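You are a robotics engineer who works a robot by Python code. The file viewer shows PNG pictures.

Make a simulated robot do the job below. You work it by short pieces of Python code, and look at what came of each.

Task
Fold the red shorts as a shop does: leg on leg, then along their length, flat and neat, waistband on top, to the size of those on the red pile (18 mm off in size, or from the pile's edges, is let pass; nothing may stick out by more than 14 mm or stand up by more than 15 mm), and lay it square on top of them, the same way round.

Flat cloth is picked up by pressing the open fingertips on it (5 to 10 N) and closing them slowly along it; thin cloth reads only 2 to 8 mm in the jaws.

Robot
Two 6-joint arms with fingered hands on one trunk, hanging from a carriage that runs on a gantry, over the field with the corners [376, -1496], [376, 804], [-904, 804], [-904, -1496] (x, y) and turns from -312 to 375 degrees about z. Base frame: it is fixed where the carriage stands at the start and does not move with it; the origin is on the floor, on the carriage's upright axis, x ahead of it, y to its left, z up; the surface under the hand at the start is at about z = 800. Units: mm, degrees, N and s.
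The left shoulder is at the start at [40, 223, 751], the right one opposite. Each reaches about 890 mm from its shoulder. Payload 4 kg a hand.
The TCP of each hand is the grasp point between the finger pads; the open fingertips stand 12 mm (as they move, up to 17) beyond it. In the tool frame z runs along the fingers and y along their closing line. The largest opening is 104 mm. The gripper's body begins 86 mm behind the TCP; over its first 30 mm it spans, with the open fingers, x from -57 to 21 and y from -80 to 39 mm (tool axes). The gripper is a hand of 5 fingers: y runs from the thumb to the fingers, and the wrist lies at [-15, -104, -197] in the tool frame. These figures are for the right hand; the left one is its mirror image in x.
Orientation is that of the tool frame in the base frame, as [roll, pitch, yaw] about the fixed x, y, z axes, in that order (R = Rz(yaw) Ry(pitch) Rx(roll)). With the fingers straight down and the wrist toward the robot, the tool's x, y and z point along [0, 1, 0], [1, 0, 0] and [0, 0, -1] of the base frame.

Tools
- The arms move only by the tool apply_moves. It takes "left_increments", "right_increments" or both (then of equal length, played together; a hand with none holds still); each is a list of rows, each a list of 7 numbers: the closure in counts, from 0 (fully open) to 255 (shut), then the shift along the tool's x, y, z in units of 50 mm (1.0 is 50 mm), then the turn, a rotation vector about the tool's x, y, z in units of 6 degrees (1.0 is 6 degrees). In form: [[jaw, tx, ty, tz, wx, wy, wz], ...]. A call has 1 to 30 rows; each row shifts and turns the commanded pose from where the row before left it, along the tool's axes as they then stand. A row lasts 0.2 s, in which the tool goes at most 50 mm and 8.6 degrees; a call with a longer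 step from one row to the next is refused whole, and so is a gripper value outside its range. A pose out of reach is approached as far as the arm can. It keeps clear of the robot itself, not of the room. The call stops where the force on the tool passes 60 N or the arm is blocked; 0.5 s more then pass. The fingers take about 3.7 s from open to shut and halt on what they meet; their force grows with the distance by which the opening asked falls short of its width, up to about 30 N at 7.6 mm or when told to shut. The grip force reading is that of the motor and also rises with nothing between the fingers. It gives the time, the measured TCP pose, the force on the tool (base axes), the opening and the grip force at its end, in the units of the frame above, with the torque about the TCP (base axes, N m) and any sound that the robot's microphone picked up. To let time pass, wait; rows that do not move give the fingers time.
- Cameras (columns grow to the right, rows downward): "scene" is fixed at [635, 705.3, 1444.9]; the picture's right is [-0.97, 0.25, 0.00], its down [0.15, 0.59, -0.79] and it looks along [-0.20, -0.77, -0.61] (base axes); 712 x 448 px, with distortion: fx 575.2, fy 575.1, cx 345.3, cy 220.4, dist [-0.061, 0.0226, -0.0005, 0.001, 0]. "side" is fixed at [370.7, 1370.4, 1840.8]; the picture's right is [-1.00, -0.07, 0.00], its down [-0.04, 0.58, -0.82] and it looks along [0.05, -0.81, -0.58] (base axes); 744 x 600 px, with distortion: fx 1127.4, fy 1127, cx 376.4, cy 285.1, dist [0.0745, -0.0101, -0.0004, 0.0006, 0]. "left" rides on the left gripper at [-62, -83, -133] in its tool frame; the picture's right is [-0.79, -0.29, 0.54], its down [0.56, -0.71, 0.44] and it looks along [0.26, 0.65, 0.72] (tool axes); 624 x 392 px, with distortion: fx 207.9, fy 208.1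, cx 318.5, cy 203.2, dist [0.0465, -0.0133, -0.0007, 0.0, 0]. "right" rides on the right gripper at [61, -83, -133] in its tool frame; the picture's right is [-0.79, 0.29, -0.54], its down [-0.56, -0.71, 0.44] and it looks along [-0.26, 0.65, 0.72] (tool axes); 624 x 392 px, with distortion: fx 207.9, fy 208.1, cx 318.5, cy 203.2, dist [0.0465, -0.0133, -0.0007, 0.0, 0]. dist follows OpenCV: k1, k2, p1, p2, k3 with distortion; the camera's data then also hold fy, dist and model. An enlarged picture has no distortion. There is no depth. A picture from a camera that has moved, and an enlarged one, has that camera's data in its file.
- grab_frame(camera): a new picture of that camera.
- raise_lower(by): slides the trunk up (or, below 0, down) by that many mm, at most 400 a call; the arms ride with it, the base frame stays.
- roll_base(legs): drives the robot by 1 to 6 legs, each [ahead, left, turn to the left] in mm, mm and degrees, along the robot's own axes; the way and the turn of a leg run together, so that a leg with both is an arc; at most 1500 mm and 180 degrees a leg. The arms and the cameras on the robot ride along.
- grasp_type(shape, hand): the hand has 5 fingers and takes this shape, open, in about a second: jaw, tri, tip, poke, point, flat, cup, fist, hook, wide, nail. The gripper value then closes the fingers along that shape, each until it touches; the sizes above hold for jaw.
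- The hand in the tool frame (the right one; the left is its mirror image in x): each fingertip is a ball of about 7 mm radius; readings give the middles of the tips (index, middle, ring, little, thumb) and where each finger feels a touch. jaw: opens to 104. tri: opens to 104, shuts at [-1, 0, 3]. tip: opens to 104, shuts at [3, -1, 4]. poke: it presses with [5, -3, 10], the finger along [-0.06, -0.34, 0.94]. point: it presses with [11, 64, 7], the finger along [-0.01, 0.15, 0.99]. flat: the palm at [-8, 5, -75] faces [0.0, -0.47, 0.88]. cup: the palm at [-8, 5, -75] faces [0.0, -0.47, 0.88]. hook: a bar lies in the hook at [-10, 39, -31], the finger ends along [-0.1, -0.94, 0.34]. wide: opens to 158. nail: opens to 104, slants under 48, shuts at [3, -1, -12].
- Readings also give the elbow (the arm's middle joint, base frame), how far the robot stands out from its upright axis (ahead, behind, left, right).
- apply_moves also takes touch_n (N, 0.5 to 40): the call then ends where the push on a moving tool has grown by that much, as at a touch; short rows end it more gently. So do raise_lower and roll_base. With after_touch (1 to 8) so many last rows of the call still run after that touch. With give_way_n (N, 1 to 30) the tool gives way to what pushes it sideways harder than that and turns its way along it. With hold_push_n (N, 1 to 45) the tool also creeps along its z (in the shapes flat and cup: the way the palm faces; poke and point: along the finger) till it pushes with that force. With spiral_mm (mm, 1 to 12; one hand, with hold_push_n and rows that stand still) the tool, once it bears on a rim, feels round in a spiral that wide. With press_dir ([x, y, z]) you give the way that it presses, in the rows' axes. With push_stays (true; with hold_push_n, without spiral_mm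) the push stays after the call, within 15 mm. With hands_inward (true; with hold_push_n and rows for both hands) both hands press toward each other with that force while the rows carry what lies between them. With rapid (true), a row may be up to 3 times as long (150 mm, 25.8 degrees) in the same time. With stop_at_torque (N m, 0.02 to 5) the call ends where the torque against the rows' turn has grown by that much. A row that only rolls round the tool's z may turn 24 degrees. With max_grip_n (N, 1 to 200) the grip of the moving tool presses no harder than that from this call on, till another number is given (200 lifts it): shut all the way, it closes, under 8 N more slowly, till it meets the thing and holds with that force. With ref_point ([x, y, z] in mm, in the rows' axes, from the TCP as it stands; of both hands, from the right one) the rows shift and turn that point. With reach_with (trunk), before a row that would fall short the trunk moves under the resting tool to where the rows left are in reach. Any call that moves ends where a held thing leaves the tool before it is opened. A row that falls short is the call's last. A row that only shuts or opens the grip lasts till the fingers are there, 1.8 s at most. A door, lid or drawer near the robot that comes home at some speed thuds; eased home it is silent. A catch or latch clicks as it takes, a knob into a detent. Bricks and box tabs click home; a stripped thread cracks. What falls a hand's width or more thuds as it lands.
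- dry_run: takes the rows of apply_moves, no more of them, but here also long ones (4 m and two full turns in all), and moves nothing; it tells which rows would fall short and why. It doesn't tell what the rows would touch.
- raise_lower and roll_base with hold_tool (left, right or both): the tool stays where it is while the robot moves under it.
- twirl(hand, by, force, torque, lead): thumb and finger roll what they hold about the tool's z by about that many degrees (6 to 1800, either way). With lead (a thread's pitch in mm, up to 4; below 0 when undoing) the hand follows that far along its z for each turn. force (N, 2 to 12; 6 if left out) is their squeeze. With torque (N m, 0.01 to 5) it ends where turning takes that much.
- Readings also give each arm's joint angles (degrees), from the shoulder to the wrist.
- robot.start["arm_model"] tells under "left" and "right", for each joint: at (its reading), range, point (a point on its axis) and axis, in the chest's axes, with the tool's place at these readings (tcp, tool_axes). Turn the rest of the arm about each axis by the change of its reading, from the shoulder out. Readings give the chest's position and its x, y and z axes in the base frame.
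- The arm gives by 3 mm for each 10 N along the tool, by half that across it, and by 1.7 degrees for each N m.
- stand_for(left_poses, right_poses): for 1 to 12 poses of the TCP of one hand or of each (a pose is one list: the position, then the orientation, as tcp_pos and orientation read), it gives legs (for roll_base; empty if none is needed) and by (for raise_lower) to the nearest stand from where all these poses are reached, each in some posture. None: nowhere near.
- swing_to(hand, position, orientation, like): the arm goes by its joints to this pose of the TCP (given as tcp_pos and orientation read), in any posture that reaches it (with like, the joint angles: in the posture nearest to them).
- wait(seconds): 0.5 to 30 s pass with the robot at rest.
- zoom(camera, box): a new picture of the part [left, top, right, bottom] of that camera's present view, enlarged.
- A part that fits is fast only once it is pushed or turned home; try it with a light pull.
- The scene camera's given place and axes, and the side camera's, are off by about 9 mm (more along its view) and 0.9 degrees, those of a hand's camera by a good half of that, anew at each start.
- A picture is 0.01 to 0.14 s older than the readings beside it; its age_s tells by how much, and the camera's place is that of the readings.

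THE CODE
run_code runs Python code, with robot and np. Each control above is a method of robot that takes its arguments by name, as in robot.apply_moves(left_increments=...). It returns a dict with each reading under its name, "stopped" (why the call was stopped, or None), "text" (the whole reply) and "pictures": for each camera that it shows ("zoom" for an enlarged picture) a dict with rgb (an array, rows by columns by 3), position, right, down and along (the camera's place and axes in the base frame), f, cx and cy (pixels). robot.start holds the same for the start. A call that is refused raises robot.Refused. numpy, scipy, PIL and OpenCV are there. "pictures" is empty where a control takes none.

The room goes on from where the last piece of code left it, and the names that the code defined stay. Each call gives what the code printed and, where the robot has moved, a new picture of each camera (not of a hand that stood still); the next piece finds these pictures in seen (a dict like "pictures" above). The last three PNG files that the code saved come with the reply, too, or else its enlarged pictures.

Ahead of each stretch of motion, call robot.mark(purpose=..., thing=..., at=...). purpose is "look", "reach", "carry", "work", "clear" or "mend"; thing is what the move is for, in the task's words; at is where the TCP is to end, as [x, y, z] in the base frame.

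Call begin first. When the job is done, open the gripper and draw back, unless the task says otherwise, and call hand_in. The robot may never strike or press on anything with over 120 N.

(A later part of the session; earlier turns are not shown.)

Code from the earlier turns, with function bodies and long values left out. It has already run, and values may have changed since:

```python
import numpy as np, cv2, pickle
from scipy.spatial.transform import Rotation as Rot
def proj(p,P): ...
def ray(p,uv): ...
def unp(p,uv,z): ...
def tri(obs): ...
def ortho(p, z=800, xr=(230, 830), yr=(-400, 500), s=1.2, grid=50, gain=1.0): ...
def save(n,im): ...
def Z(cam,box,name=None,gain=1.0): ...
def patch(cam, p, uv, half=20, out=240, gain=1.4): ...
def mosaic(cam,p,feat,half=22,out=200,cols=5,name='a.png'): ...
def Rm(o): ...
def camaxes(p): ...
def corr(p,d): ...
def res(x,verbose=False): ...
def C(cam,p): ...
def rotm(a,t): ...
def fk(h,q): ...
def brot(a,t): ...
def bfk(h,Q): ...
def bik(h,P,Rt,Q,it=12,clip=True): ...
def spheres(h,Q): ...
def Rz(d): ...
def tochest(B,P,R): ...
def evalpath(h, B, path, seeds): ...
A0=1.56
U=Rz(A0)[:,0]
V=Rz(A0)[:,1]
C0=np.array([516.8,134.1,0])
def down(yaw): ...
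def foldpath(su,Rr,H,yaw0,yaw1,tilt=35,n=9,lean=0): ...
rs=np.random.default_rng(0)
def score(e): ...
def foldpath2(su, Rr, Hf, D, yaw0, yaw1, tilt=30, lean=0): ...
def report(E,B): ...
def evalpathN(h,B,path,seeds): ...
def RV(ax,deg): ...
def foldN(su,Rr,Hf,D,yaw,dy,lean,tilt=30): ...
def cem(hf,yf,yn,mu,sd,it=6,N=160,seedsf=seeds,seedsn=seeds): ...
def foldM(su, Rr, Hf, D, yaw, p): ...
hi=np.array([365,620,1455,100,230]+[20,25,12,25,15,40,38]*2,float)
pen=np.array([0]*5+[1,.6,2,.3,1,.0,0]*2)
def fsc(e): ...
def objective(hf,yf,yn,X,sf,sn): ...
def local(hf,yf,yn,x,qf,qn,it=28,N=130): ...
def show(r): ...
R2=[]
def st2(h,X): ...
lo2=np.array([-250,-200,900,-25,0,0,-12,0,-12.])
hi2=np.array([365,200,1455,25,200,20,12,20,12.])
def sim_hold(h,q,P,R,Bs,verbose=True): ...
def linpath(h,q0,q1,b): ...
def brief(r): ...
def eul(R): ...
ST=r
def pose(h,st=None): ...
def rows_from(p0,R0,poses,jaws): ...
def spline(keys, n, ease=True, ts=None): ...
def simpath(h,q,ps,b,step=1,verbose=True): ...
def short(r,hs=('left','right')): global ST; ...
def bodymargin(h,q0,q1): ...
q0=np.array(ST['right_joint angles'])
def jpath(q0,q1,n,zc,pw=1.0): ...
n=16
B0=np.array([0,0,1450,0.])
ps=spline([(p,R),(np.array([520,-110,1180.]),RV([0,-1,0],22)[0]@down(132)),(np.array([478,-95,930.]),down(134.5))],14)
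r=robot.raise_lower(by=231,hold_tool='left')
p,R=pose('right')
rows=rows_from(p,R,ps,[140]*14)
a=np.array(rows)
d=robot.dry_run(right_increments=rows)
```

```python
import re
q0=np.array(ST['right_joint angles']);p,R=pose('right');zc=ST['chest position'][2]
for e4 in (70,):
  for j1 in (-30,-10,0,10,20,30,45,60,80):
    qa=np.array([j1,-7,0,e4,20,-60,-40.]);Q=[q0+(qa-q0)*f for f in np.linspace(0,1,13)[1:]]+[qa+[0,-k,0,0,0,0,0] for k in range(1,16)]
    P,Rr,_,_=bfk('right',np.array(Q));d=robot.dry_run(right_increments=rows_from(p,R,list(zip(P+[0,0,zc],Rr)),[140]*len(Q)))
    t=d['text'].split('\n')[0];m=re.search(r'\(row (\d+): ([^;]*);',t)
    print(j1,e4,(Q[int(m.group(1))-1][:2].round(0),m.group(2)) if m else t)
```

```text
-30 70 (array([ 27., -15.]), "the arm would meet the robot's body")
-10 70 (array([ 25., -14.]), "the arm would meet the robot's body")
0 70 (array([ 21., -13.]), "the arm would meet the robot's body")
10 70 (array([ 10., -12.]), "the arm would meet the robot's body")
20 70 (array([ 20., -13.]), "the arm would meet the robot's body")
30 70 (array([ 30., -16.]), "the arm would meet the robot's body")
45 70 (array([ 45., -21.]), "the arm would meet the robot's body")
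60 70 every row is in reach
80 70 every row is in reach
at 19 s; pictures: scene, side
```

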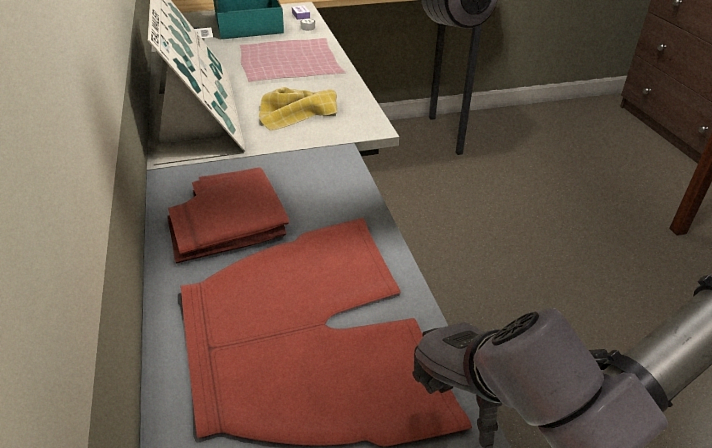

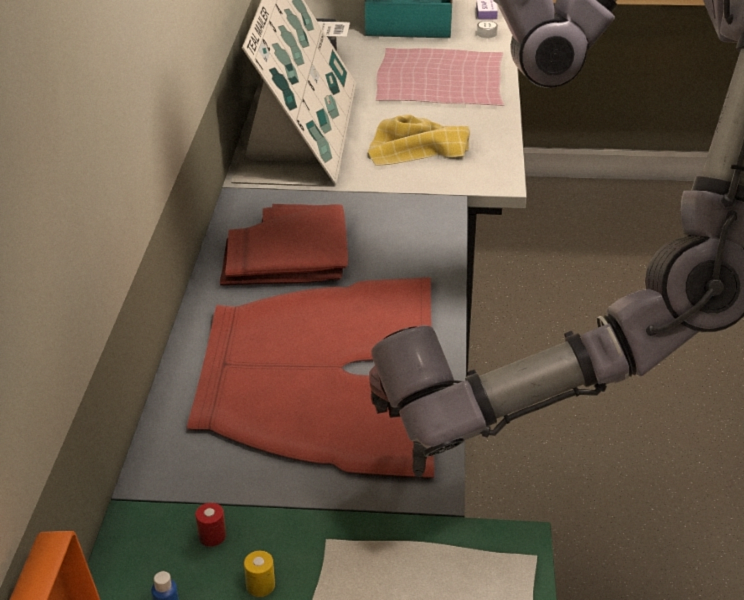

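```python
def j2min(j1): return np.interp(j1,[-66,0,10,20,25,30,45,55],[-11,-11.3,-11.3,-12.3,-13.5,-15,-20,-23])
_ev=evalpath
def evalpath(h,B,path,seeds):
    e=_ev(h,B,path,seeds);Q=e['Q'];e['j2']=(Q[...,1]-j2min(Q[...,0])).min(-1);e['lim']=np.minimum(e['lim'],2.5*e['j2']);return e
def objective(hf,yf,yn,X,sf,sn):
    hn='left' if hf=='right' else 'right';N=len(X)
    a=evalpathN(hf,X[:,:4],foldM(181,118,.92,X[:,4],yf,X[:,5:12]),sf);b=evalpathN(hn,X[:,:4],foldM(-115,197,.88,X[:,4],yn,X[:,12:19]),sn)
    sa,sb=fsc(a),fsc(b);ia,ib=sa.argmax(1),sb.argmax(1);n=np.arange(N)
    gap=(np.linalg.norm(a['S'][n,ia][:,:,:,None]-b['S'][n,ib][:,:,None],axis=-1)-a['r'][:,None]-b['r']).min((1,2,3))
    terms=np.stack([sa.max(1),sb.max(1),gap/25],1)
    s_=np.minimum(terms.min(1),1.1)+0.2*np.minimum(terms,1.2).mean(1)-0.00025*(pen*X**2).sum(1)
    return s_,a,b,ia,ib,gap
hi[4]=195;hi[2]=1450
R3=[]
for k in range(4):
    x0=R2[0][4].copy();x0[4]=190;x0[:4]=[[290,-60,1450,47],[330,-60,1440,52],[250,-20,1450,38],[280,-130,1420,55]][k]
    R3.append(local('right',180,0,x0,R2[0][5][0],R2[0][6][0],it=45))
R3.sort(key=lambda r:-r[0])
for r_ in R3[:3]: show(r_)
def opt2(fn,mu,sd,lo2,hi2,pen2,ql=[40,-10,0,60,10,-50,0],qr=[40,-10,0,60,10,-50,0]):
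    mu=np.array(mu,float);Cv=np.diag(np.array(sd,float)**2)
    for t in range(35):
        X=np.clip(rs.multivariate_normal(mu,Cv,150),lo2,hi2)
        a=evalpathN('left',X[:,:4],fn('left',X),[ql]);b=evalpathN('right',X[:,:4],fn('right',X),[qr])
        gap=(np.linalg.norm(a['S'][:,0][:,:,:,None]-b['S'][:,0][:,:,None],axis=-1)-a['r'][:,None]-b['r']).min((1,2,3))
        terms=np.stack([fsc(a)[:,0],fsc(b)[:,0],gap/25],1);s_=np.minimum(terms.min(1),1.0)+.2*np.minimum(terms,1.2).mean(1)-(pen2*X**2).sum(1)
        o=np.argsort(-s_);el=X[o[:25]];d=el-mu;Cv=.6*Cv+.46*d.T@d/25;mu=el.mean(0);i=o[0]
    print(s_[i].round(2),X[i].round(0),gap[i].round(0),{k:(round(float(a[k][i,0]),2),round(float(b[k][i,0]),2)) for k in('lim','j2','sv','wall','body','tab','jump','err')});print(np.hstack([a['Q'][i,0],b['Q'][i,0]]).round(0));return X[i]
hi2[5]=hi2[7]=28;lo2[0]=-350
x2=opt2(st2,[-170,33,1300,0,100,18,8,18,8],[60,20,60,4,50,5,5,5,5],lo2,hi2,np.array([0]*5+[.0005]*4))
```

```text
1.23 ('right', 180, 0) [ 255. -124. 1446.   46.  194.   -1.    1.   -1.    1.    3.   37.   28.    1.   17.    1.   11.   14.   15.   20.] gap 163.0 {'lim': (8.62, 7.91), 'sv': (0.14, 0.17), 'wall': (16.55, 328.55), 'body': (165.52, 144.57), 'tab': (40.17, 91.61), 'jump': (34.24, 44.81), 'err': (0.0, 0.0)}
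[[  33.  -13.    0.   33.   20.  -40.  -52.   29.   10.    0.   31. -148.   91.   30.]
 [  20.   -8.    0.   59.   43.  -44.  -67.   12.   11.    0.   75. -142.  104.   47.]
 [  13.   -1.    0.   66.   77.  -43.  -90.   -1.    7.    0.  105. -146.  107.   58.]
 [  13.   -1.    0.   63.   74.  -42.  -90.  -14.   -3.    0.  106. -156.   93.   51.]
 [  15.   -2.    0.   56.   71.  -39.  -93.  -18.   -5.    0.   91. -156.   72.   45.]]
1.23 ('right', 180, 0) [ 252. -150. 1423.   47.  194.   -0.    2.   -1.    0.    2.   39.   25.    4.   16.    1.   16.   14.    9.   20.] gap 168.0 {'lim': (8.29, 8.27), 'sv': (0.14, 0.16), 'wall': (14.74, 331.67), 'body': (165.15, 152.52), 'tab': (46.9, 91.43), 'jump': (35.06, 42.97), 'err': (0.0, 0.0)}
[[  36.  -14.    0.   33.   18.  -42.  -49.   33.   11.    0.   28. -148.   93.   32.]
 [  22.   -9.    0.   59.   41.  -44.  -65.   16.   14.    0.   71. -137.  105.   47.]
 [  15.   -2.    0.   67.   76.  -43.  -88.    4.   12.    0.  100. -132.  106.   59.]
 [  15.   -3.    0.   65.   67.  -43.  -83.   -9.    2.    0.  104. -148.   97.   53.]
 [  17.   -4.    0.   59.   59.  -41.  -81.  -15.   -3.    0.   94. -156.   79.   46.]]
1.23 ('right', 180, 0) [ 257. -132. 1440.   47.  193.    1.   -4.   -0.    0.    3.   38.   34.    2.   18.    2.   12.   14.   11.   20.] gap 156.0 {'lim': (8.4, 8.04), 'sv': (0.15, 0.17), 'wall': (15.62, 333.44), 'body': (164.07, 146.93), 'tab': (25.3, 91.62), 'jump': (34.35, 42.14), 'err': (0.0, 0.0)}
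[[  34.  -13.    0.   34.   20.  -41.  -53.   30.   11.    0.   31. -147.   92.   31.]
 [  20.   -9.    0.   60.   42.  -44.  -67.   14.   13.    0.   73. -139.  104.   47.]
 [  12.   -2.    0.   67.   76.  -42.  -88.    1.    9.    0.  101. -139.  107.   60.]
 [  12.   -1.    0.   63.   80.  -40.  -92.  -12.   -1.    0.  105. -152.   94.   53.]
 [  15.   -1.    0.   54.   86.  -37. -101.  -17.   -5.    0.   92. -156.   74.   46.]]
0.64 [-157.   34. 1345.   -0.   91.   21.   12.   21.   10.] 122.0 {'lim': (7.07, 7.08), 'j2': (2.83, 2.83), 'sv': (0.12, 0.12), 'wall': (105.0, 105.3), 'body': (151.6, 151.83), 'tab': (28.38, 27.97), 'jump': (48.64, 48.9), 'err': (0.0, 0.0)}
[[ 41.  -9.   0.  37.  23. -40. -14.  40.  -9.   0.  37.  22. -40. -12.]
 [ 36. -11.   0.  66.  14. -63.  -3.  36. -11.   0.  66.  13. -63.  -2.]
 [ 40. -13.   0.  78.  11. -79.   2.  40. -13.   0.  79.  10. -79.   3.]
 [ 64.  -9.   0.  31.  18. -56.  -3.  64.  -9.   0.  31.  18. -56.  -1.]
 [ 28. -12.   0.  71.  20. -44. -17.  28. -12.   0.  71.  19. -43. -15.]
 [  8.  -8.   0.  80.  63. -23. -65.   8.  -8.   0.  80.  63. -23. -64.]]
at 19 s; pictures: none, as the robot has not moved
```

```python
B1=np.array([255,-125,1449.4,46.])
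q0=np.array(ST['right_joint angles']);p,R=pose('right')
Pt=np.array([525,-95,915.]);Rt=Rot.from_rotvec(Rz(-46)@U*np.radians(15)).as_matrix()@down(135.5)
qt=sim_hold('right',[10,-10,0,80,25,-55,-50],Pt,Rt,[B0]);print('after roll',Rz(46)@(Pt-[0,0,1449.4])+B1[:3])
n=15;f=np.linspace(0,1,n+1)[1:];f=.45*f+.55*(3*f**2-2*f**3)
Q=q0+(qt-q0)*f[:,None];Q[:,1]+=5*np.sin(np.pi*f)**.7
P,Rr,_,_=bfk('right',Q);P=P+[0,0,1449.4];print(P.round(0).tolist());print((Q[:,1]-j2min(Q[:,0])).round(1))
rows=rows_from(p,R,list(zip(P,Rr)),[140]*n);a=np.array(rows);print(np.linalg.norm(a[:,1:4],axis=1).max()*50,np.linalg.norm(a[:,4:],axis=1).max()*6)
d=robot.dry_run(right_increments=rows);print(d['text'].split('\n')[0])
if 'every row' in d['text']:
    robot.mark(purpose='reach',thing='red shorts, left waistband corner',at=[696,272,820])
    r=robot.apply_moves(right_increments=rows);short(r,['right'])
    th=23.;dd=np.array([255,-125.,0])/2;v=(np.radians(th)/2)/np.sin(np.radians(th)/2)*Rz(-th/2)@dd
    r=robot.roll_base(legs=[[float(v[0]),float(v[1]),th]],hold_tool='left');short(r);print('leg',v,r['chest axes'])
```

```text
right [   0.    0. 1450.    0.] [  8.  -9.   0.  88.  31. -61. -54.] err [0.] sv [0.42] wall 206.0 low 1001.0 body 150.0
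after roll [688.03292552 186.66084998 915.        ]
[[542.0, -98.0, 1385.0], [552.0, -101.0, 1365.0], [564.0, -105.0, 1339.0], [575.0, -109.0, 1308.0], [584.0, -113.0, 1272.0], [591.0, -117.0, 1233.0], [595.0, -120.0, 1191.0], [595.0, -122.0, 1148.0], [591.0, -123.0, 1105.0], [584.0, -122.0, 1062.0], [574.0, -120.0, 1023.0], [561.0, -116.0, 987.0], [548.0, -111.0, 956.0], [535.0, -104.0, 931.0], [525.0, -95.0, 914.0]]
[1.1 1.9 2.8 3.5 4.2 4.7 5.1 5.4 5.5 5.4 5.1 4.7 4.1 3.6 2.7]
43.70411936017245 2.9871684150947866
every row is in reach
t 22.7 stopped None chest [-0.0, -0.0, 1449.2] [-3.5, -0.7, 0.0]
right [525.9, -92.8, 914.4] [164.7, -0.3, 135.3] F [0.2, 0.1, -0.1] w 45.5 g 0.0 q [7.6, -8.7, 0.0, 88.1, 31.5, -60.4, -53.9]
["right joints allow a turn about the tool's z of: [10.0, -130.0]"]
t 26.5 stopped None chest [129.2, -64.6, 1449.2] [129.6, -65.7, 22.3]
left [406.6, 340.9, 879.7] [-180.0, 0.0, 5.6] F [0.2, 0.4, -0.2] w 103.8 g 0.1 q [15.2, 21.1, 0.0, 58.7, -126.9, 94.6, 59.1]
right [650.2, 51.8, 914.6] [164.7, -0.3, 157.9] F [-0.1, 0.6, 0.0] w 45.5 g 0.0 q [7.6, -8.7, 0.0, 88.2, 31.5, -60.5, -53.9]
leg [113.23868969 -87.24934295   0.        ] [[0.9231, 0.3846, 0.0002], [-0.3846, 0.9231, -0.0001], [-0.0002, 0.0001, 1.0]]
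at 26 s; pictures: scene, right, left, side
```

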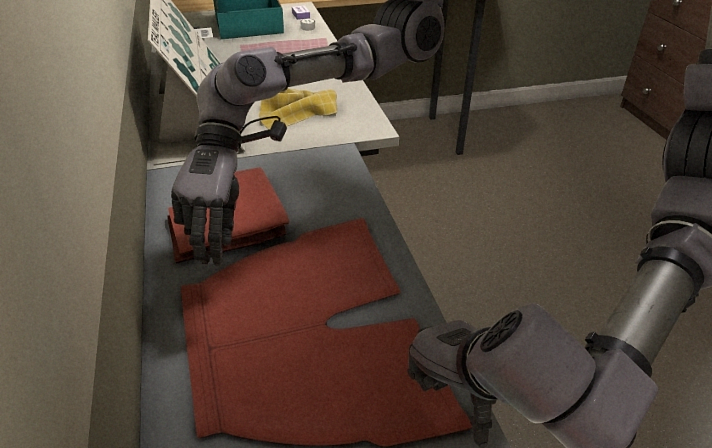

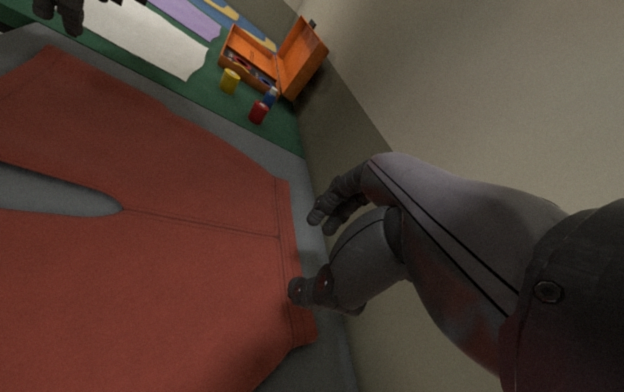

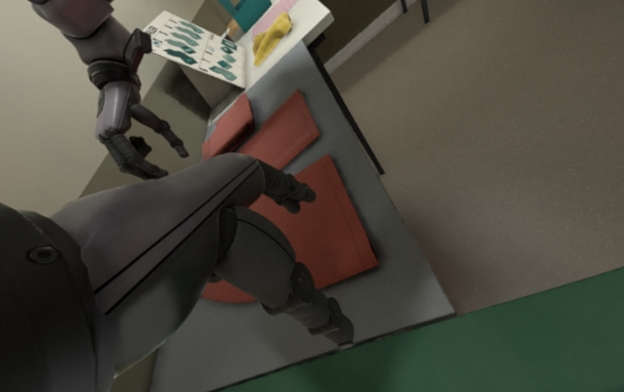

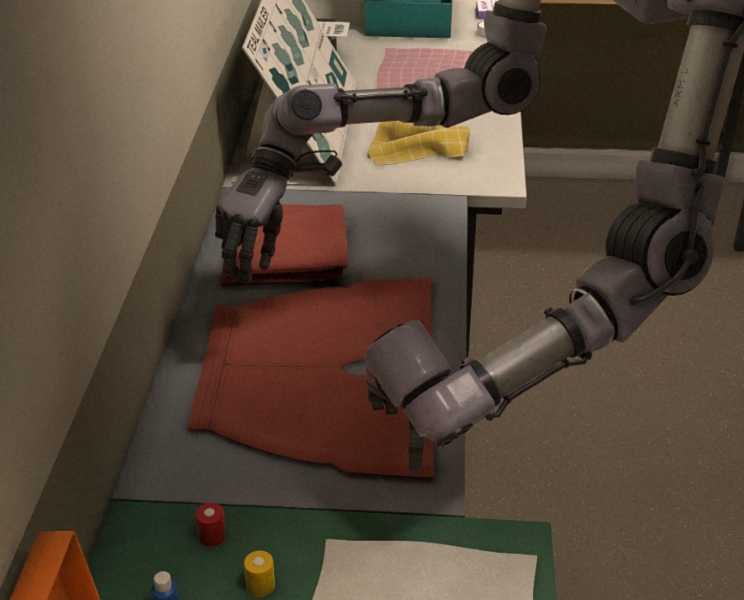

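```python
def base(st=None):
    st=st or ST;a=st['chest axes'][0];return np.array(list(st['chest position'])+[np.degrees(np.arctan2(a[1],a[0]))])
def leg_to(x,y,hd):
    b=base();th=hd-b[3];d=Rz(-b[3])@np.array([x-b[0],y-b[1],0]);k=1 if abs(th)<1e-3 else (np.radians(th)/2)/np.sin(np.radians(th)/2)
    v=k*Rz(-th/2)@d;return [float(v[0]),float(v[1]),float(th)]
r=robot.roll_base(legs=[leg_to(255,-122,46)],hold_tool='left');short(r)
def both(psL,psR,jL,jR,dry=True):
    rl=rows_from(*pose('left'),psL,jL);rr=rows_from(*pose('right'),psR,jR)
    a=np.array(rl+rr);print('max step',(np.linalg.norm(a[:,1:4],axis=1).max()*50).round(1),(np.linalg.norm(a[:,4:],axis=1).max()*6).round(1))
    if dry:
        d=robot.dry_run(left_increments=rl,right_increments=rr);t=[l for l in d['text'].split('\n') if 'fingertips' not in l];print(t)
    return dict(left_increments=rl,right_increments=rr)
GL=np.array([400,347.-6,823]);GR=np.array([695,277.-6,823])
n=10
psL=spline([pose('left'),(GL,down(0))],n);p,R=pose('right')
psR=spline([(p,R),(np.array([693,258,862.]),Rot.from_rotvec(U*np.radians(5)).as_matrix()@down(181)),(GR,down(181.5))],n)
simpath('left',ST['left_joint angles'],psL,base(),3);simpath('right',ST['right_joint angles'],psR,base(),2)
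kw=both(psL,psR,np.minimum(140,np.arange(1,n+1)*15),[140]*n)
```

```text
t 30.4 stopped None chest [254.7, -123.6, 1449.2] [254.9, -121.9, 46.0]
left [406.0, 339.1, 879.9] [180.0, -0.2, 5.7] F [-0.2, 0.5, 0.0] w 103.8 g 0.1 q [25.9, 11.7, 0.0, 48.7, -144.6, 103.3, 41.4]
right [686.8, 189.8, 914.6] [164.7, -0.3, -178.8] F [-0.5, 0.3, -0.2] w 45.5 g 0.0 q [7.6, -8.7, 0.0, 88.2, 31.5, -60.5, -53.9]
left [406. 339. 876.] [  26.   12.    0.   48. -145.  103.   41.] err [0.] sv [0.28] wall 321.0 low 986.0 body 248.0
left [404. 340. 859.] [  28.   11.    0.   42. -147.  100.   37.] err [0.] sv [0.24] wall 319.0 low 968.0 body 248.0
left [402. 341. 837.] [  31.   11.    0.   33. -149.   96.   32.] err [0.] sv [0.19] wall 317.0 low 947.0 body 250.0
left [400. 341. 823.] [  34.   10.    0.   25. -151.   92.   28.] err [0.] sv [0.13] wall 316.0 low 932.0 body 253.0
right [687. 198. 911.] [  9. -10.   0.  86.  30. -60. -54.] err [0.] sv [0.42] wall 25.0 low 998.0 body 147.0
right [689. 222. 899.] [ 14. -12.   0.  78.  25. -58. -53.] err [0.] sv [0.41] wall 23.0 low 991.0 body 145.0
right [692. 246. 879.] [ 20. -13.   0.  66.  21. -54. -52.] err [0.] sv [0.37] wall 22.0 low 977.0 body 147.0
right [693. 262. 855.] [ 26. -14.   0.  52.  18. -49. -51.] err [0.] sv [0.29] wall 20.0 low 959.0 body 154.0
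right [695. 269. 831.] [ 33. -14.   0.  36.  18. -42. -51.] err [0.] sv [0.17] wall 19.0 low 939.0 body 166.0
right [695. 271. 823.] [ 37. -14.   0.  28.  19. -38. -52.] err [0.] sv [0.11] wall 18.0 low 932.0 body 173.0
max step 15.7 1.9
["right hand would fall short: row 3, 4, 5, 6, 7, 8, 9, 10 (row 3: the arm would meet the robot's body; short by 7.0 mm and 1.0 degrees; another posture of the arm reaches the last pose; with reach_with the robot looks for a place from which the rows are in reach)"]
at 30 s; pictures: scene, right, side
```

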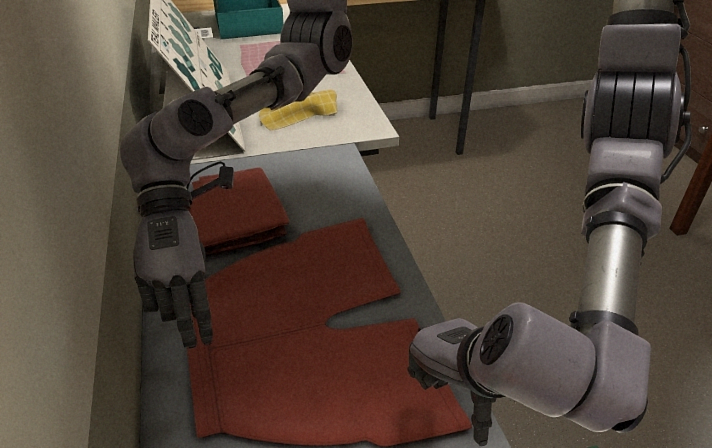

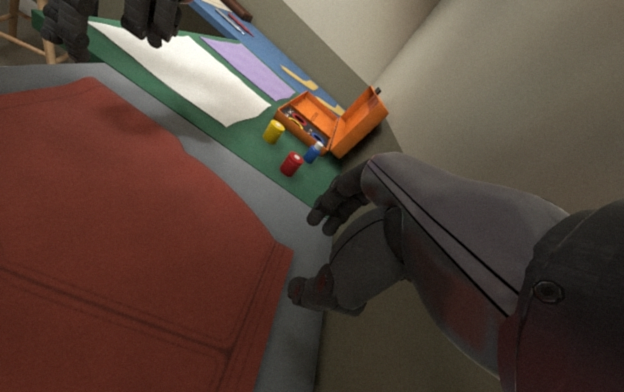

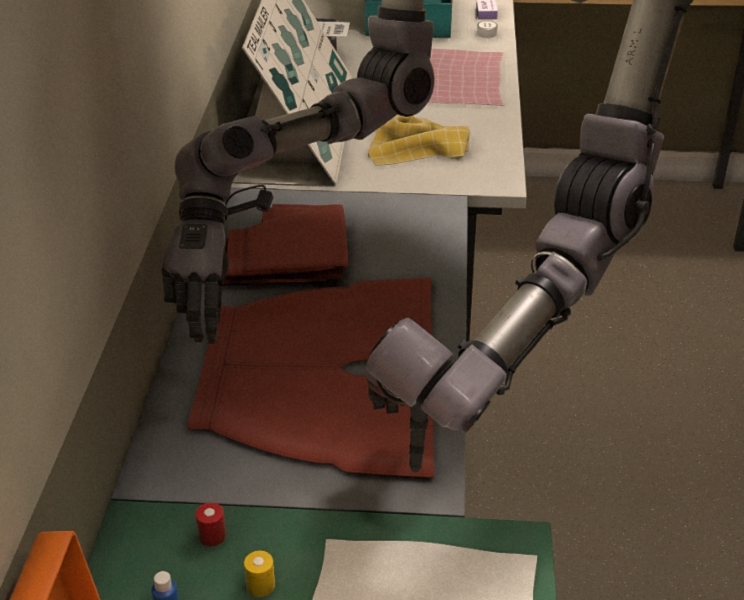

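```python
def Pw(u,v,z): return C0+U*u+V*v+np.array([0,0,z])
def uv(P): d=np.array(P,float)-C0;return np.array([d@U,d@V,P[2]])
print('seam at waist',uv([696,277.5,0]),'hem',uv([400,347.5,0]),'right side',uv([707,2,0]),uv([415,-91,0]), 'ends',uv([711.7,277.4,0]),uv([379,348,0]),uv([397,-94,0]),uv([723,2,0]))
def OR(yaw,tilt=0,lean=0): return RV(U,tilt)[0]@RV(-V,lean)[0]@down(yaw+A0)
D=190
def keysets(D):
    kR=[(Pw(182,150,880),OR(180,14)),(Pw(182,131,823),OR(180)),(Pw(182,113,810),OR(180)),(Pw(181,107,845),OR(180,15)),(Pw(180,D/2,872),OR(180,32)),(Pw(181,-107+D,850),OR(180,30)),(Pw(182,-112+D,826),OR(180,28))]
    kL=[(Pw(-111,211,823),OR(-1)),(Pw(-111,192,810),OR(-1)),(Pw(-110,170,895),OR(3,5,8)),(Pw(-107,D/2,962),OR(8,13,12)),(Pw(-109,-165+D,900),OR(12,18,12)),(Pw(-111,-195+D,826),OR(12,22,10))]
    return kL,kR
kL,kR=keysets(D);kR[0]=(Pw(180,115,870),OR(180,14))
for b in([255,-123.6,1420,46],[255,-105,1425,46]):
    print(b)
    for h,k in(('left',kL),('right',kR)):
        e=evalpath(h,np.array([b],float),k,[ST[h+'_joint angles']]);Q=e['Q'][0,0];print(np.c_[Q,Q[:,1]-j2min(Q[:,0])].round(1),{a:e[a][0,0].round(2) for a in('err','sv','wall','tab')})
```

```text
seam at waist [183.03747108 138.46835083   0.        ] hem [-110.94715672  216.50064299    0.        ] right side [ 186.53324477 -137.22900056    0.        ] [-107.89034048 -222.24518989    0.        ] ends [198.72892972 137.94097467   0.        ] [-131.92576149  217.5721569     0.        ] [-125.96534036 -224.75405008    0.        ] [ 202.5273146  -137.66458092    0.        ]
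[255, -123.6, 1420, 46]
[[  29.1   11.     0.    38.8 -149.    99.6   33.2   25.7]
 [  26.7    9.8    0.    40.4 -149.3   98.4   33.9   23.8]
 [  13.    12.4    0.    76.6 -138.8  107.    47.1   24. ]
 [   1.3    7.1    0.   106.4 -142.5  110.7   59.9   18.4]
 [ -12.8   -4.1    0.   110.1 -158.    98.4   52.9    7.1]
 [ -17.8   -9.7    0.   101.2 -164.    84.1   46.8    1.5]] {'err': np.float64(23.1), 'sv': np.float64(0.22), 'wall': np.float64(316.4), 'tab': np.float64(89.3)}
[[ 18.  -12.3   0.   70.9  27.9 -53.9 -55.2  -0.2]
 [ 30.7 -14.9   0.   44.4  14.3 -48.  -48.1   0.4]
 [ 28.2 -13.8   0.   46.7  15.8 -48.2 -49.7   0.7]
 [ 17.8 -10.6   0.   66.9  32.7 -50.1 -59.2   1.5]
 [ 10.8  -4.4   0.   75.7  59.7 -46.6 -74.1   7. ]
 [ 11.   -3.5   0.   72.7  60.4 -45.9 -75.9   7.9]
 [ 12.5  -3.1   0.   67.3  61.5 -44.5 -78.7   8.4]] {'err': np.float64(0.0), 'sv': np.float64(0.23), 'wall': np.float64(14.43), 'tab': np.float64(53.92)}
[255, -105, 1425, 46]
[[  25.9   10.     0.    43.3 -148.9  100.2   34.8   23.8]
 [  23.7    8.7    0.    44.5 -149.5   98.7   35.4   21.9]
 [  10.7   11.1    0.    79.2 -139.9  106.7   47.8   22.4]
 [  -1.2    4.7    0.   108.4 -145.1  110.6   59.2   15.9]
 [ -15.5   -7.     0.   111.1 -160.9   97.3   51.2    4.2]
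 [ -20.1  -12.1    0.   101.6 -164.    82.4   45.6   -0.9]] {'err': np.float64(36.96), 'sv': np.float64(0.25), 'wall': np.float64(316.4), 'tab': np.float64(89.3)}
[[ 15.4 -11.1   0.   74.1  29.3 -54.9 -55.8   0.8]
 [ 27.1 -14.1   0.   49.9  14.9 -50.2 -49.    0.1]
 [ 24.8 -12.8   0.   51.7  16.5 -50.1 -50.6   0.6]
 [ 15.2  -9.3   0.   70.   34.1 -51.  -59.8   2.5]
 [  8.6  -2.8   0.   77.8  61.6 -47.  -74.5   8.5]
 [  8.7  -1.9   0.   74.7  62.3 -46.3 -76.4   9.4]
 [ 10.3  -1.6   0.   69.4  63.2 -45.1 -79.3   9.7]] {'err': np.float64(0.0), 'sv': np.float64(0.25), 'wall': np.float64(14.43), 'tab': np.float64(53.92)}
at 30 s; pictures: none, as the robot has not moved
```

```python
def PwN(u,v,z,N): return C0+U*np.broadcast_to(u,N)[:,None]+V*np.broadcast_to(v,N)[:,None]+np.array([0,0,1.])*np.broadcast_to(z,N)[:,None]
def ORN(yaw,tilt,lean,N): return RV(U,np.broadcast_to(tilt,N))@RV(-V,np.broadcast_to(lean,N))@RV([0,0,1],np.broadcast_to(yaw,N)+A0)@down(0)
def st1(h,X):
    N=len(X);D=X[:,4]
    if h=='right':
        y0,tm,t1=X[:,5],X[:,6],X[:,7]
        K=[(182,131,823,180+y0,0,0),(182,113,810,180+y0,0,0),(181,107,845,180+y0,tm/2,0),(180,D/2,872,180,tm,0),(182,-112+D,826,180,t1,0)]
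    else:
        y0,ym,y1,lm,l1,tm,t1=X[:,8:15].T
        K=[(-111,211,823,y0,0,0),(-111,192,810,y0,0,0),(-110,170,895,(y0+ym)/2,tm/2,lm/2),(-107,D/2,957,ym,tm,lm),(-109,-165+D,900,(ym+y1)/2,(tm+t1)/2,(lm+l1)/2),(-111,-195+D,826,y1,t1,l1)]
    return [(PwN(*k[:3],N),ORN(*k[3:],N)) for k in K]
lo1=np.array([200,-200,1380,40,170,-6,10,22,-6,-15,0,-5,-5,-10,18.]);hi1=np.array([320,-50,1449,58,205,6,38,35,6,20,20,25,16,25,30.])
x1=opt2(st1,[255,-124,1425,49,195,0,32,28,0,8,15,12,13,10,20],[20,20,12,2.5,8,2,4,3,2,4,4,4,3,4,2],lo1,hi1,np.array([0]*5+[.002,0,0,.002,0,.0003,0,.0005,0,0]),ql=ST['left_joint angles'],qr=ST['right_joint angles'])
```

```text
Traceback (most recent call last):
  File "code36", line 14, in <module>
    x1=opt2(st1,[255,-124,1425,49,195,0,32,28,0,8,15,12,13,10,20],[20,20,12,2.5,8,2,4,3,2,4,4,4,3,4,2],lo1,hi1,np.array([0]*5+[.002,0,0,.002,0,.0003,0,.0005,0,0]),ql=ST['left_joint angles'],qr=ST['right_joint angles'])
  File "code32", line 26, in opt2
    gap=(np.linalg.norm(a['S'][:,0][:,:,:,None]-b['S'][:,0][:,:,None],axis=-1)-a['r'][:,None]-b['r']).min((1,2,3))
                        ~~~~~~~~~~~~~~~~~~~~~~~^~~~~~~~~~~~~~~~~~~~~~
ValueError: operands could not be broadcast together with shapes (150,6,15,1,3) (150,5,1,15,3)
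at 30 s; pictures: none, as the robot has not moved
```

```python
_st1=st1
def st1(h,X):
    k=_st1(h,X)
    return k if h=='left' else k+[k[-1]]
x1=opt2(st1,[255,-124,1425,49,195,0,32,28,0,8,15,12,13,10,20],[20,20,12,2.5,8,2,4,3,2,4,4,4,3,4,2],lo1,hi1,np.array([0]*5+[.002,0,0,.002,0,.0003,0,.0005,0,0]),ql=ST['left_joint angles'],qr=ST['right_joint angles'])
```

```text
1.11 [ 235. -171. 1381.   47.  205.    1.   38.   28.    0.   19.   11.   16.   12.   21.   18.] 165.0 {'lim': (7.06, 8.02), 'j2': (8.59, 3.21), 'sv': (0.13, 0.14), 'wall': (318.71, 14.81), 'body': (160.25, 166.21), 'tab': (89.3, 52.9), 'jump': (47.4, 30.35), 'err': (0.0, 0.0)}
[[  42.   11.    0.   25. -151.   99.   31.   42.  -15.    0.   32.   15.  -46.  -46.]
 [  38.   10.    0.   29. -151.   99.   33.   38.  -14.    0.   37.   16.  -48.  -47.]
 [  19.   13.    0.   77. -140.  106.   53.   24.  -10.    0.   63.   36.  -49.  -59.]
 [   6.   11.    0.  107. -139.  103.   67.   18.   -4.    0.   70.   66.  -44.  -77.]
 [  -3.    2.    0.  108. -150.  101.   58.   21.   -6.    0.   62.   56.  -44.  -73.]
 [  -6.   -3.    0.   98. -157.   93.   50.   21.   -6.    0.   62.   56.  -44.  -73.]]
at 30 s; pictures: none, as the robot has not moved
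```

```python
b=base();lo1[:4]=b-1e-3;hi1[:4]=b+1e-3
x1=opt2(st1,list(b)+[195,0,32,28,0,8,15,12,13,10,20],[.01,.01,.01,.01,8,2,4,3,2,4,4,4,3,4,2],lo1,hi1,np.array([0]*5+[.002,0,0,.002,0,.0003,0,.0005,0,0]),ql=ST['left_joint angles'],qr=ST['right_joint angles'])
n=10
GL=Pw(-111,209,824);GR=Pw(182,131,824)
psL=spline([pose('left'),(GL,OR(0))],n);p,R=pose('right')
psR=spline([(p,R),(Pw(180,95,868),OR(180,13)),(Pw(181,122,842),OR(180,6)),(GR,OR(180))],n)
simpath('right',ST['right_joint angles'],psR,base(),2)
kw=both(psL,psR,np.minimum(140,np.arange(1,n+1)*15),[140]*n)
```

```text
1.08 [ 255. -124. 1449.   46.  205.   -1.   34.   22.    0.   -0.   12.   19.   13.   13.   18.] 167.0 {'lim': (7.0, 7.49), 'j2': (7.15, 3.0), 'sv': (0.13, 0.12), 'wall': (318.31, 15.19), 'body': (150.08, 162.61), 'tab': (89.3, 66.61), 'jump': (45.75, 30.25), 'err': (0.0, 0.0)}
[[  34.   10.    0.   25. -150.   91.   29.   36.  -14.    0.   30.   18.  -38.  -51.]
 [  31.    9.    0.   27. -150.   90.   30.   33.  -13.    0.   33.   19.  -39.  -52.]
 [  12.   12.    0.   73. -142.  103.   41.   19.   -9.    0.   59.   40.  -44.  -65.]
 [  -1.    9.    0.  101. -141.  105.   46.   14.   -3.    0.   65.   70.  -43.  -85.]
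 [ -10.   -0.    0.  102. -152.   95.   46.   19.   -5.    0.   56.   56.  -41.  -79.]
 [ -14.   -4.    0.   91. -157.   79.   45.   19.   -5.    0.   56.   56.  -41.  -79.]]
right [688. 195. 909.] [  9.  -9.   0.  86.  31. -60. -54.] err [0.] sv [0.41] wall 24.0 low 995.0 body 149.0
right [692. 211. 892.] [ 12. -10.   0.  79.  31. -56. -56.] err [0.] sv [0.39] wall 20.0 low 979.0 body 151.0
right [694. 232. 870.] [ 16. -10.   0.  69.  31. -52. -58.] err [0.] sv [0.35] wall 18.0 low 960.0 body 154.0
right [694. 254. 850.] [ 23. -12.   0.  55.  25. -48. -56.] err [0.] sv [0.29] wall 18.0 low 948.0 body 157.0
right [695. 267. 831.] [ 32. -14.   0.  39.  20. -42. -53.] err [0.] sv [0.18] wall 18.0 low 937.0 body 165.0
right [695. 270. 824.] [ 36. -14.   0.  30.  19. -39. -52.] err [0.] sv [0.12] wall 18.0 low 933.0 body 172.0
max step 15.6 3.2
['every row is in reach']
at 30 s; pictures: scene, side
```

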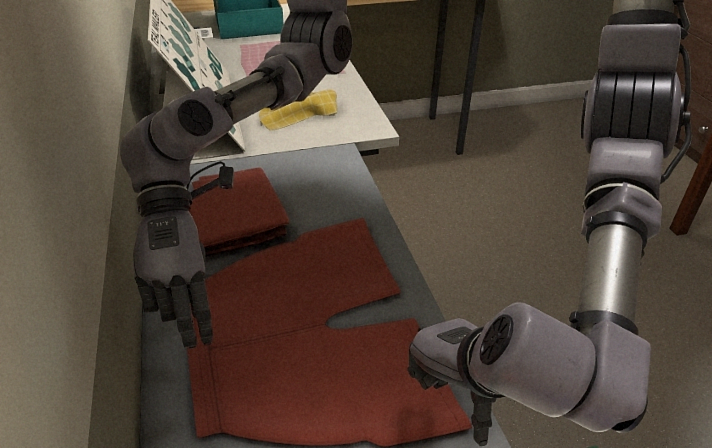

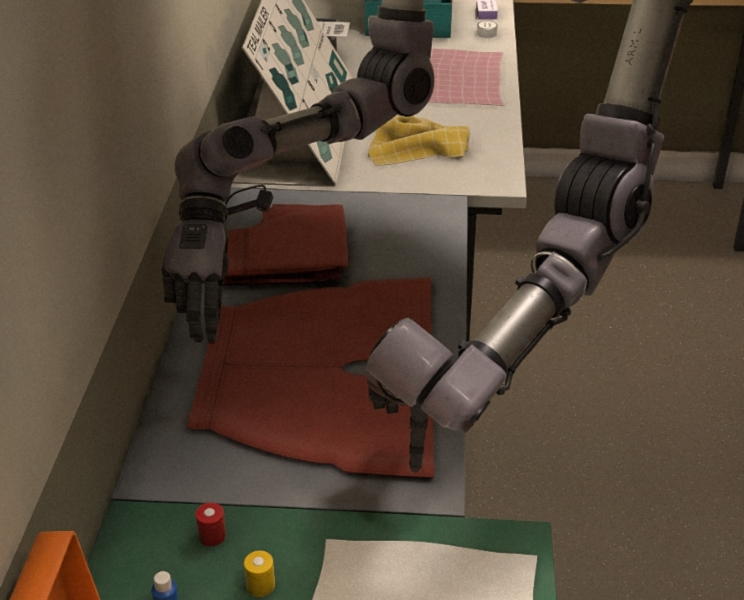

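```python
robot.mark(purpose='reach',thing='red shorts, left side seam at waistband and hem',at=GR.round(0).tolist())
r=robot.raise_lower(by=-18);short(r)
GL=Pw(-111,209,826);GR=Pw(182,131,826);n=11
psL=spline([pose('left'),(GL,OR(0))],n);p,R=pose('right')
psR=spline([(p,R),(Pw(180,92,858),OR(180,14)),(Pw(181,120,839),OR(180,8)),(GR,OR(180))],n)
simpath('right',ST['right_joint angles'],psR,base(),2)
kw=both(psL,psR,np.minimum(140,np.arange(1,n+1)*15),[140]*n)
```

```text
t 31.4 stopped None chest [254.8, -123.7, 1431.1] [254.9, -121.9, 46.0]
left [406.3, 339.3, 861.9] [180.0, -0.2, 5.7] F [-0.2, 0.3, -0.1] w 103.8 g 0.1 q [25.9, 11.7, 0.0, 48.6, -144.6, 103.2, 41.4]
right [687.1, 189.9, 896.6] [164.7, -0.3, -178.8] F [-0.3, 0.1, -0.2] w 45.5 g 0.1 q [7.6, -8.7, 0.0, 88.2, 31.5, -60.5, -53.9]
right [688. 194. 892.] [  8.  -9.   0.  87.  31. -60. -54.] err [0.] sv [0.41] wall 24.0 low 978.0 body 149.0
right [691. 206. 879.] [ 11.  -9.   0.  81.  31. -57. -56.] err [0.] sv [0.4] wall 21.0 low 965.0 body 151.0
right [694. 224. 864.] [ 14. -10.   0.  74.  32. -54. -57.] err [0.] sv [0.37] wall 18.0 low 951.0 body 153.0
right [694. 244. 849.] [ 19. -11.   0.  65.  28. -51. -57.] err [0.] sv [0.34] wall 18.0 low 942.0 body 153.0
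right [695. 261. 837.] [ 25. -13.   0.  54.  22. -48. -54.] err [0.] sv [0.29] wall 18.0 low 937.0 body 156.0
right [695. 270. 826.] [ 32. -15.   0.  41.  15. -46. -49.] err [0.] sv [0.21] wall 18.0 low 935.0 body 162.0
max step 12.3 3.8
['every row is in reach']
at 31 s; pictures: scene, right, left, side
```

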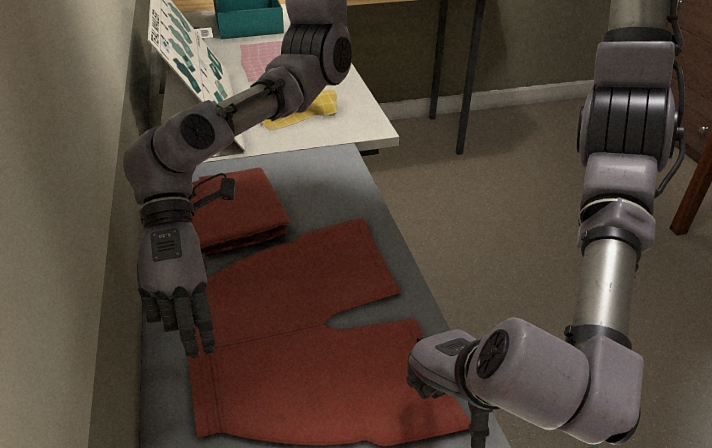

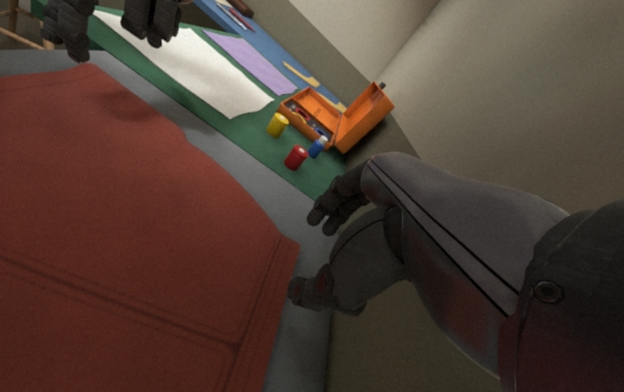

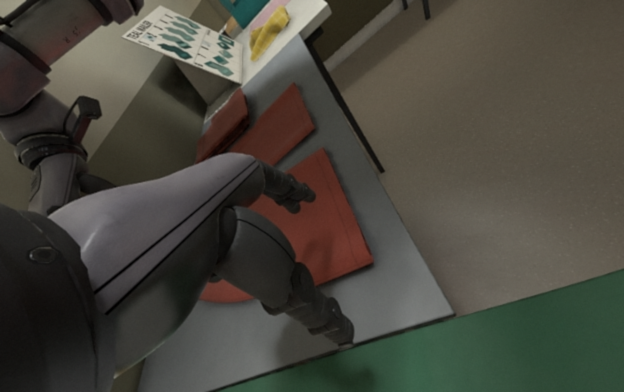

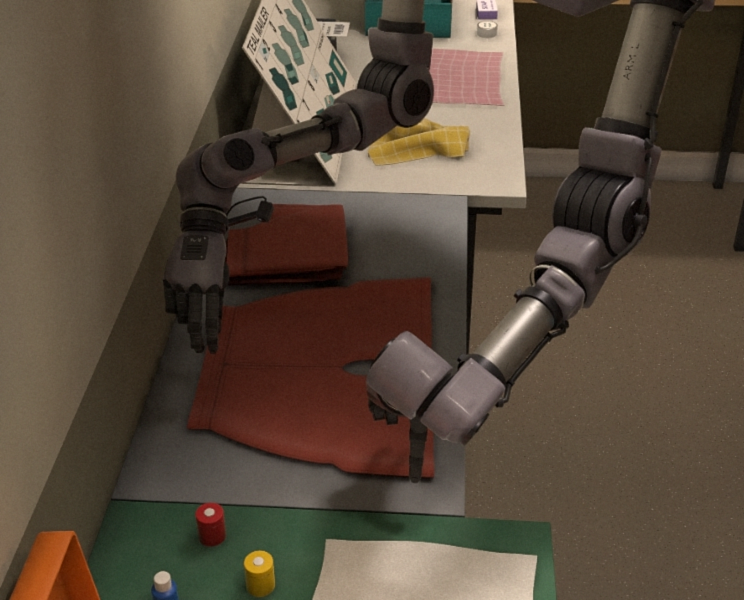

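```python
r=robot.apply_moves(**kw);short(r);print(r['left_fingertips'],r['right_fingertips'])
def tips(h,st=None):
    st=st or ST;p,R=pose(h,st);return p+np.array(st[h+'_fingertips'])@R.T
print(tips('left').round(1),tips('right').round(1))
def ZP(cam,P,half=60,name=None,gain=1.6,marks=()):
    p=robot.grab_frame(camera=cam)['pictures'][cam];H,W=p['rgb'].shape[:2];c=proj(C(cam,p),np.array(P,float));hh=half*H/W
    l=int(min(max(c[0]-half,0),W-2*half));t=int(min(max(c[1]-hh,0),H-2*hh))
    z=C(cam,robot.zoom(camera=cam,box=[l,t,int(l+2*half),int(t+2*hh)])['pictures']['zoom'])
    im=np.clip(z['rgb'].astype(float)*gain,0,255).astype(np.uint8)
    for m in marks:
        u=proj(z,np.array(m,float));cv2.circle(im,(int(round(u[0])),int(round(u[1]))),3,(0,255,0),1)
    z['im']=im
    if name: save(name,im)
    return z
mk=list(tips('left')[[0,1,4]])+list(tips('right')[[0,1,4]])
a=ZP('side',GR,60,marks=mk);b=ZP('side',GL,60,marks=mk);save('a.png',np.hstack([a['im'],b['im']]))
a=ZP('right',GR,100,marks=mk,gain=2);b=ZP('left',GL,100,marks=mk,gain=2);save('b.png',np.hstack([a['im'],b['im']]))
```

```text
t 34.0 stopped None chest [254.7, -123.8, 1431.2] [254.9, -121.9, 46.0]
left [400.0, 339.0, 825.8] [179.9, -0.1, 1.6] F [0.1, 0.3, 0.0] w 44.1 g 0.1 q [29.2, 10.9, 0.0, 36.9, -148.6, 97.7, 33.2]
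right [694.9, 269.3, 826.0] [180.0, -0.2, -178.5] F [-0.1, 0.4, 0.3] w 45.5 g 0.1 q [31.8, -14.5, 0.0, 41.2, 15.5, -46.0, -48.9]
["left joints allow a turn about the tool's z of: [20.0, -130.0]", "right joints allow a turn about the tool's z of: [0.0, -10.0]"]
[[-8.1, 29.4, 4.2], [9.8, 29.8, 4.2], [25.7, -6.8, -55.4], [42.5, -8.3, -62.4], [0.2, -30.2, 2.7]] [[8.5, 30.0, 3.5], [-11.0, 31.5, 4.4], [-26.3, -6.6, -55.2], [-42.2, -8.9, -62.3], [0.3, -31.8, 2.2]]
[[392.7 309.4 821.6]
 [410.6 309.5 821.7]
 [425.4 346.6 881.2]
 [442.1 348.6 888.3]
 [399.4 369.2 823. ]] [[685.6 299.1 822.5]
 [705.1 301.1 821.6]
 [721.6 263.4 881.1]
 [737.5 261.5 888.2]
 [695.4 237.5 823.8]]
at 34 s; pictures: scene, right, left, side, a.png, b.png
```

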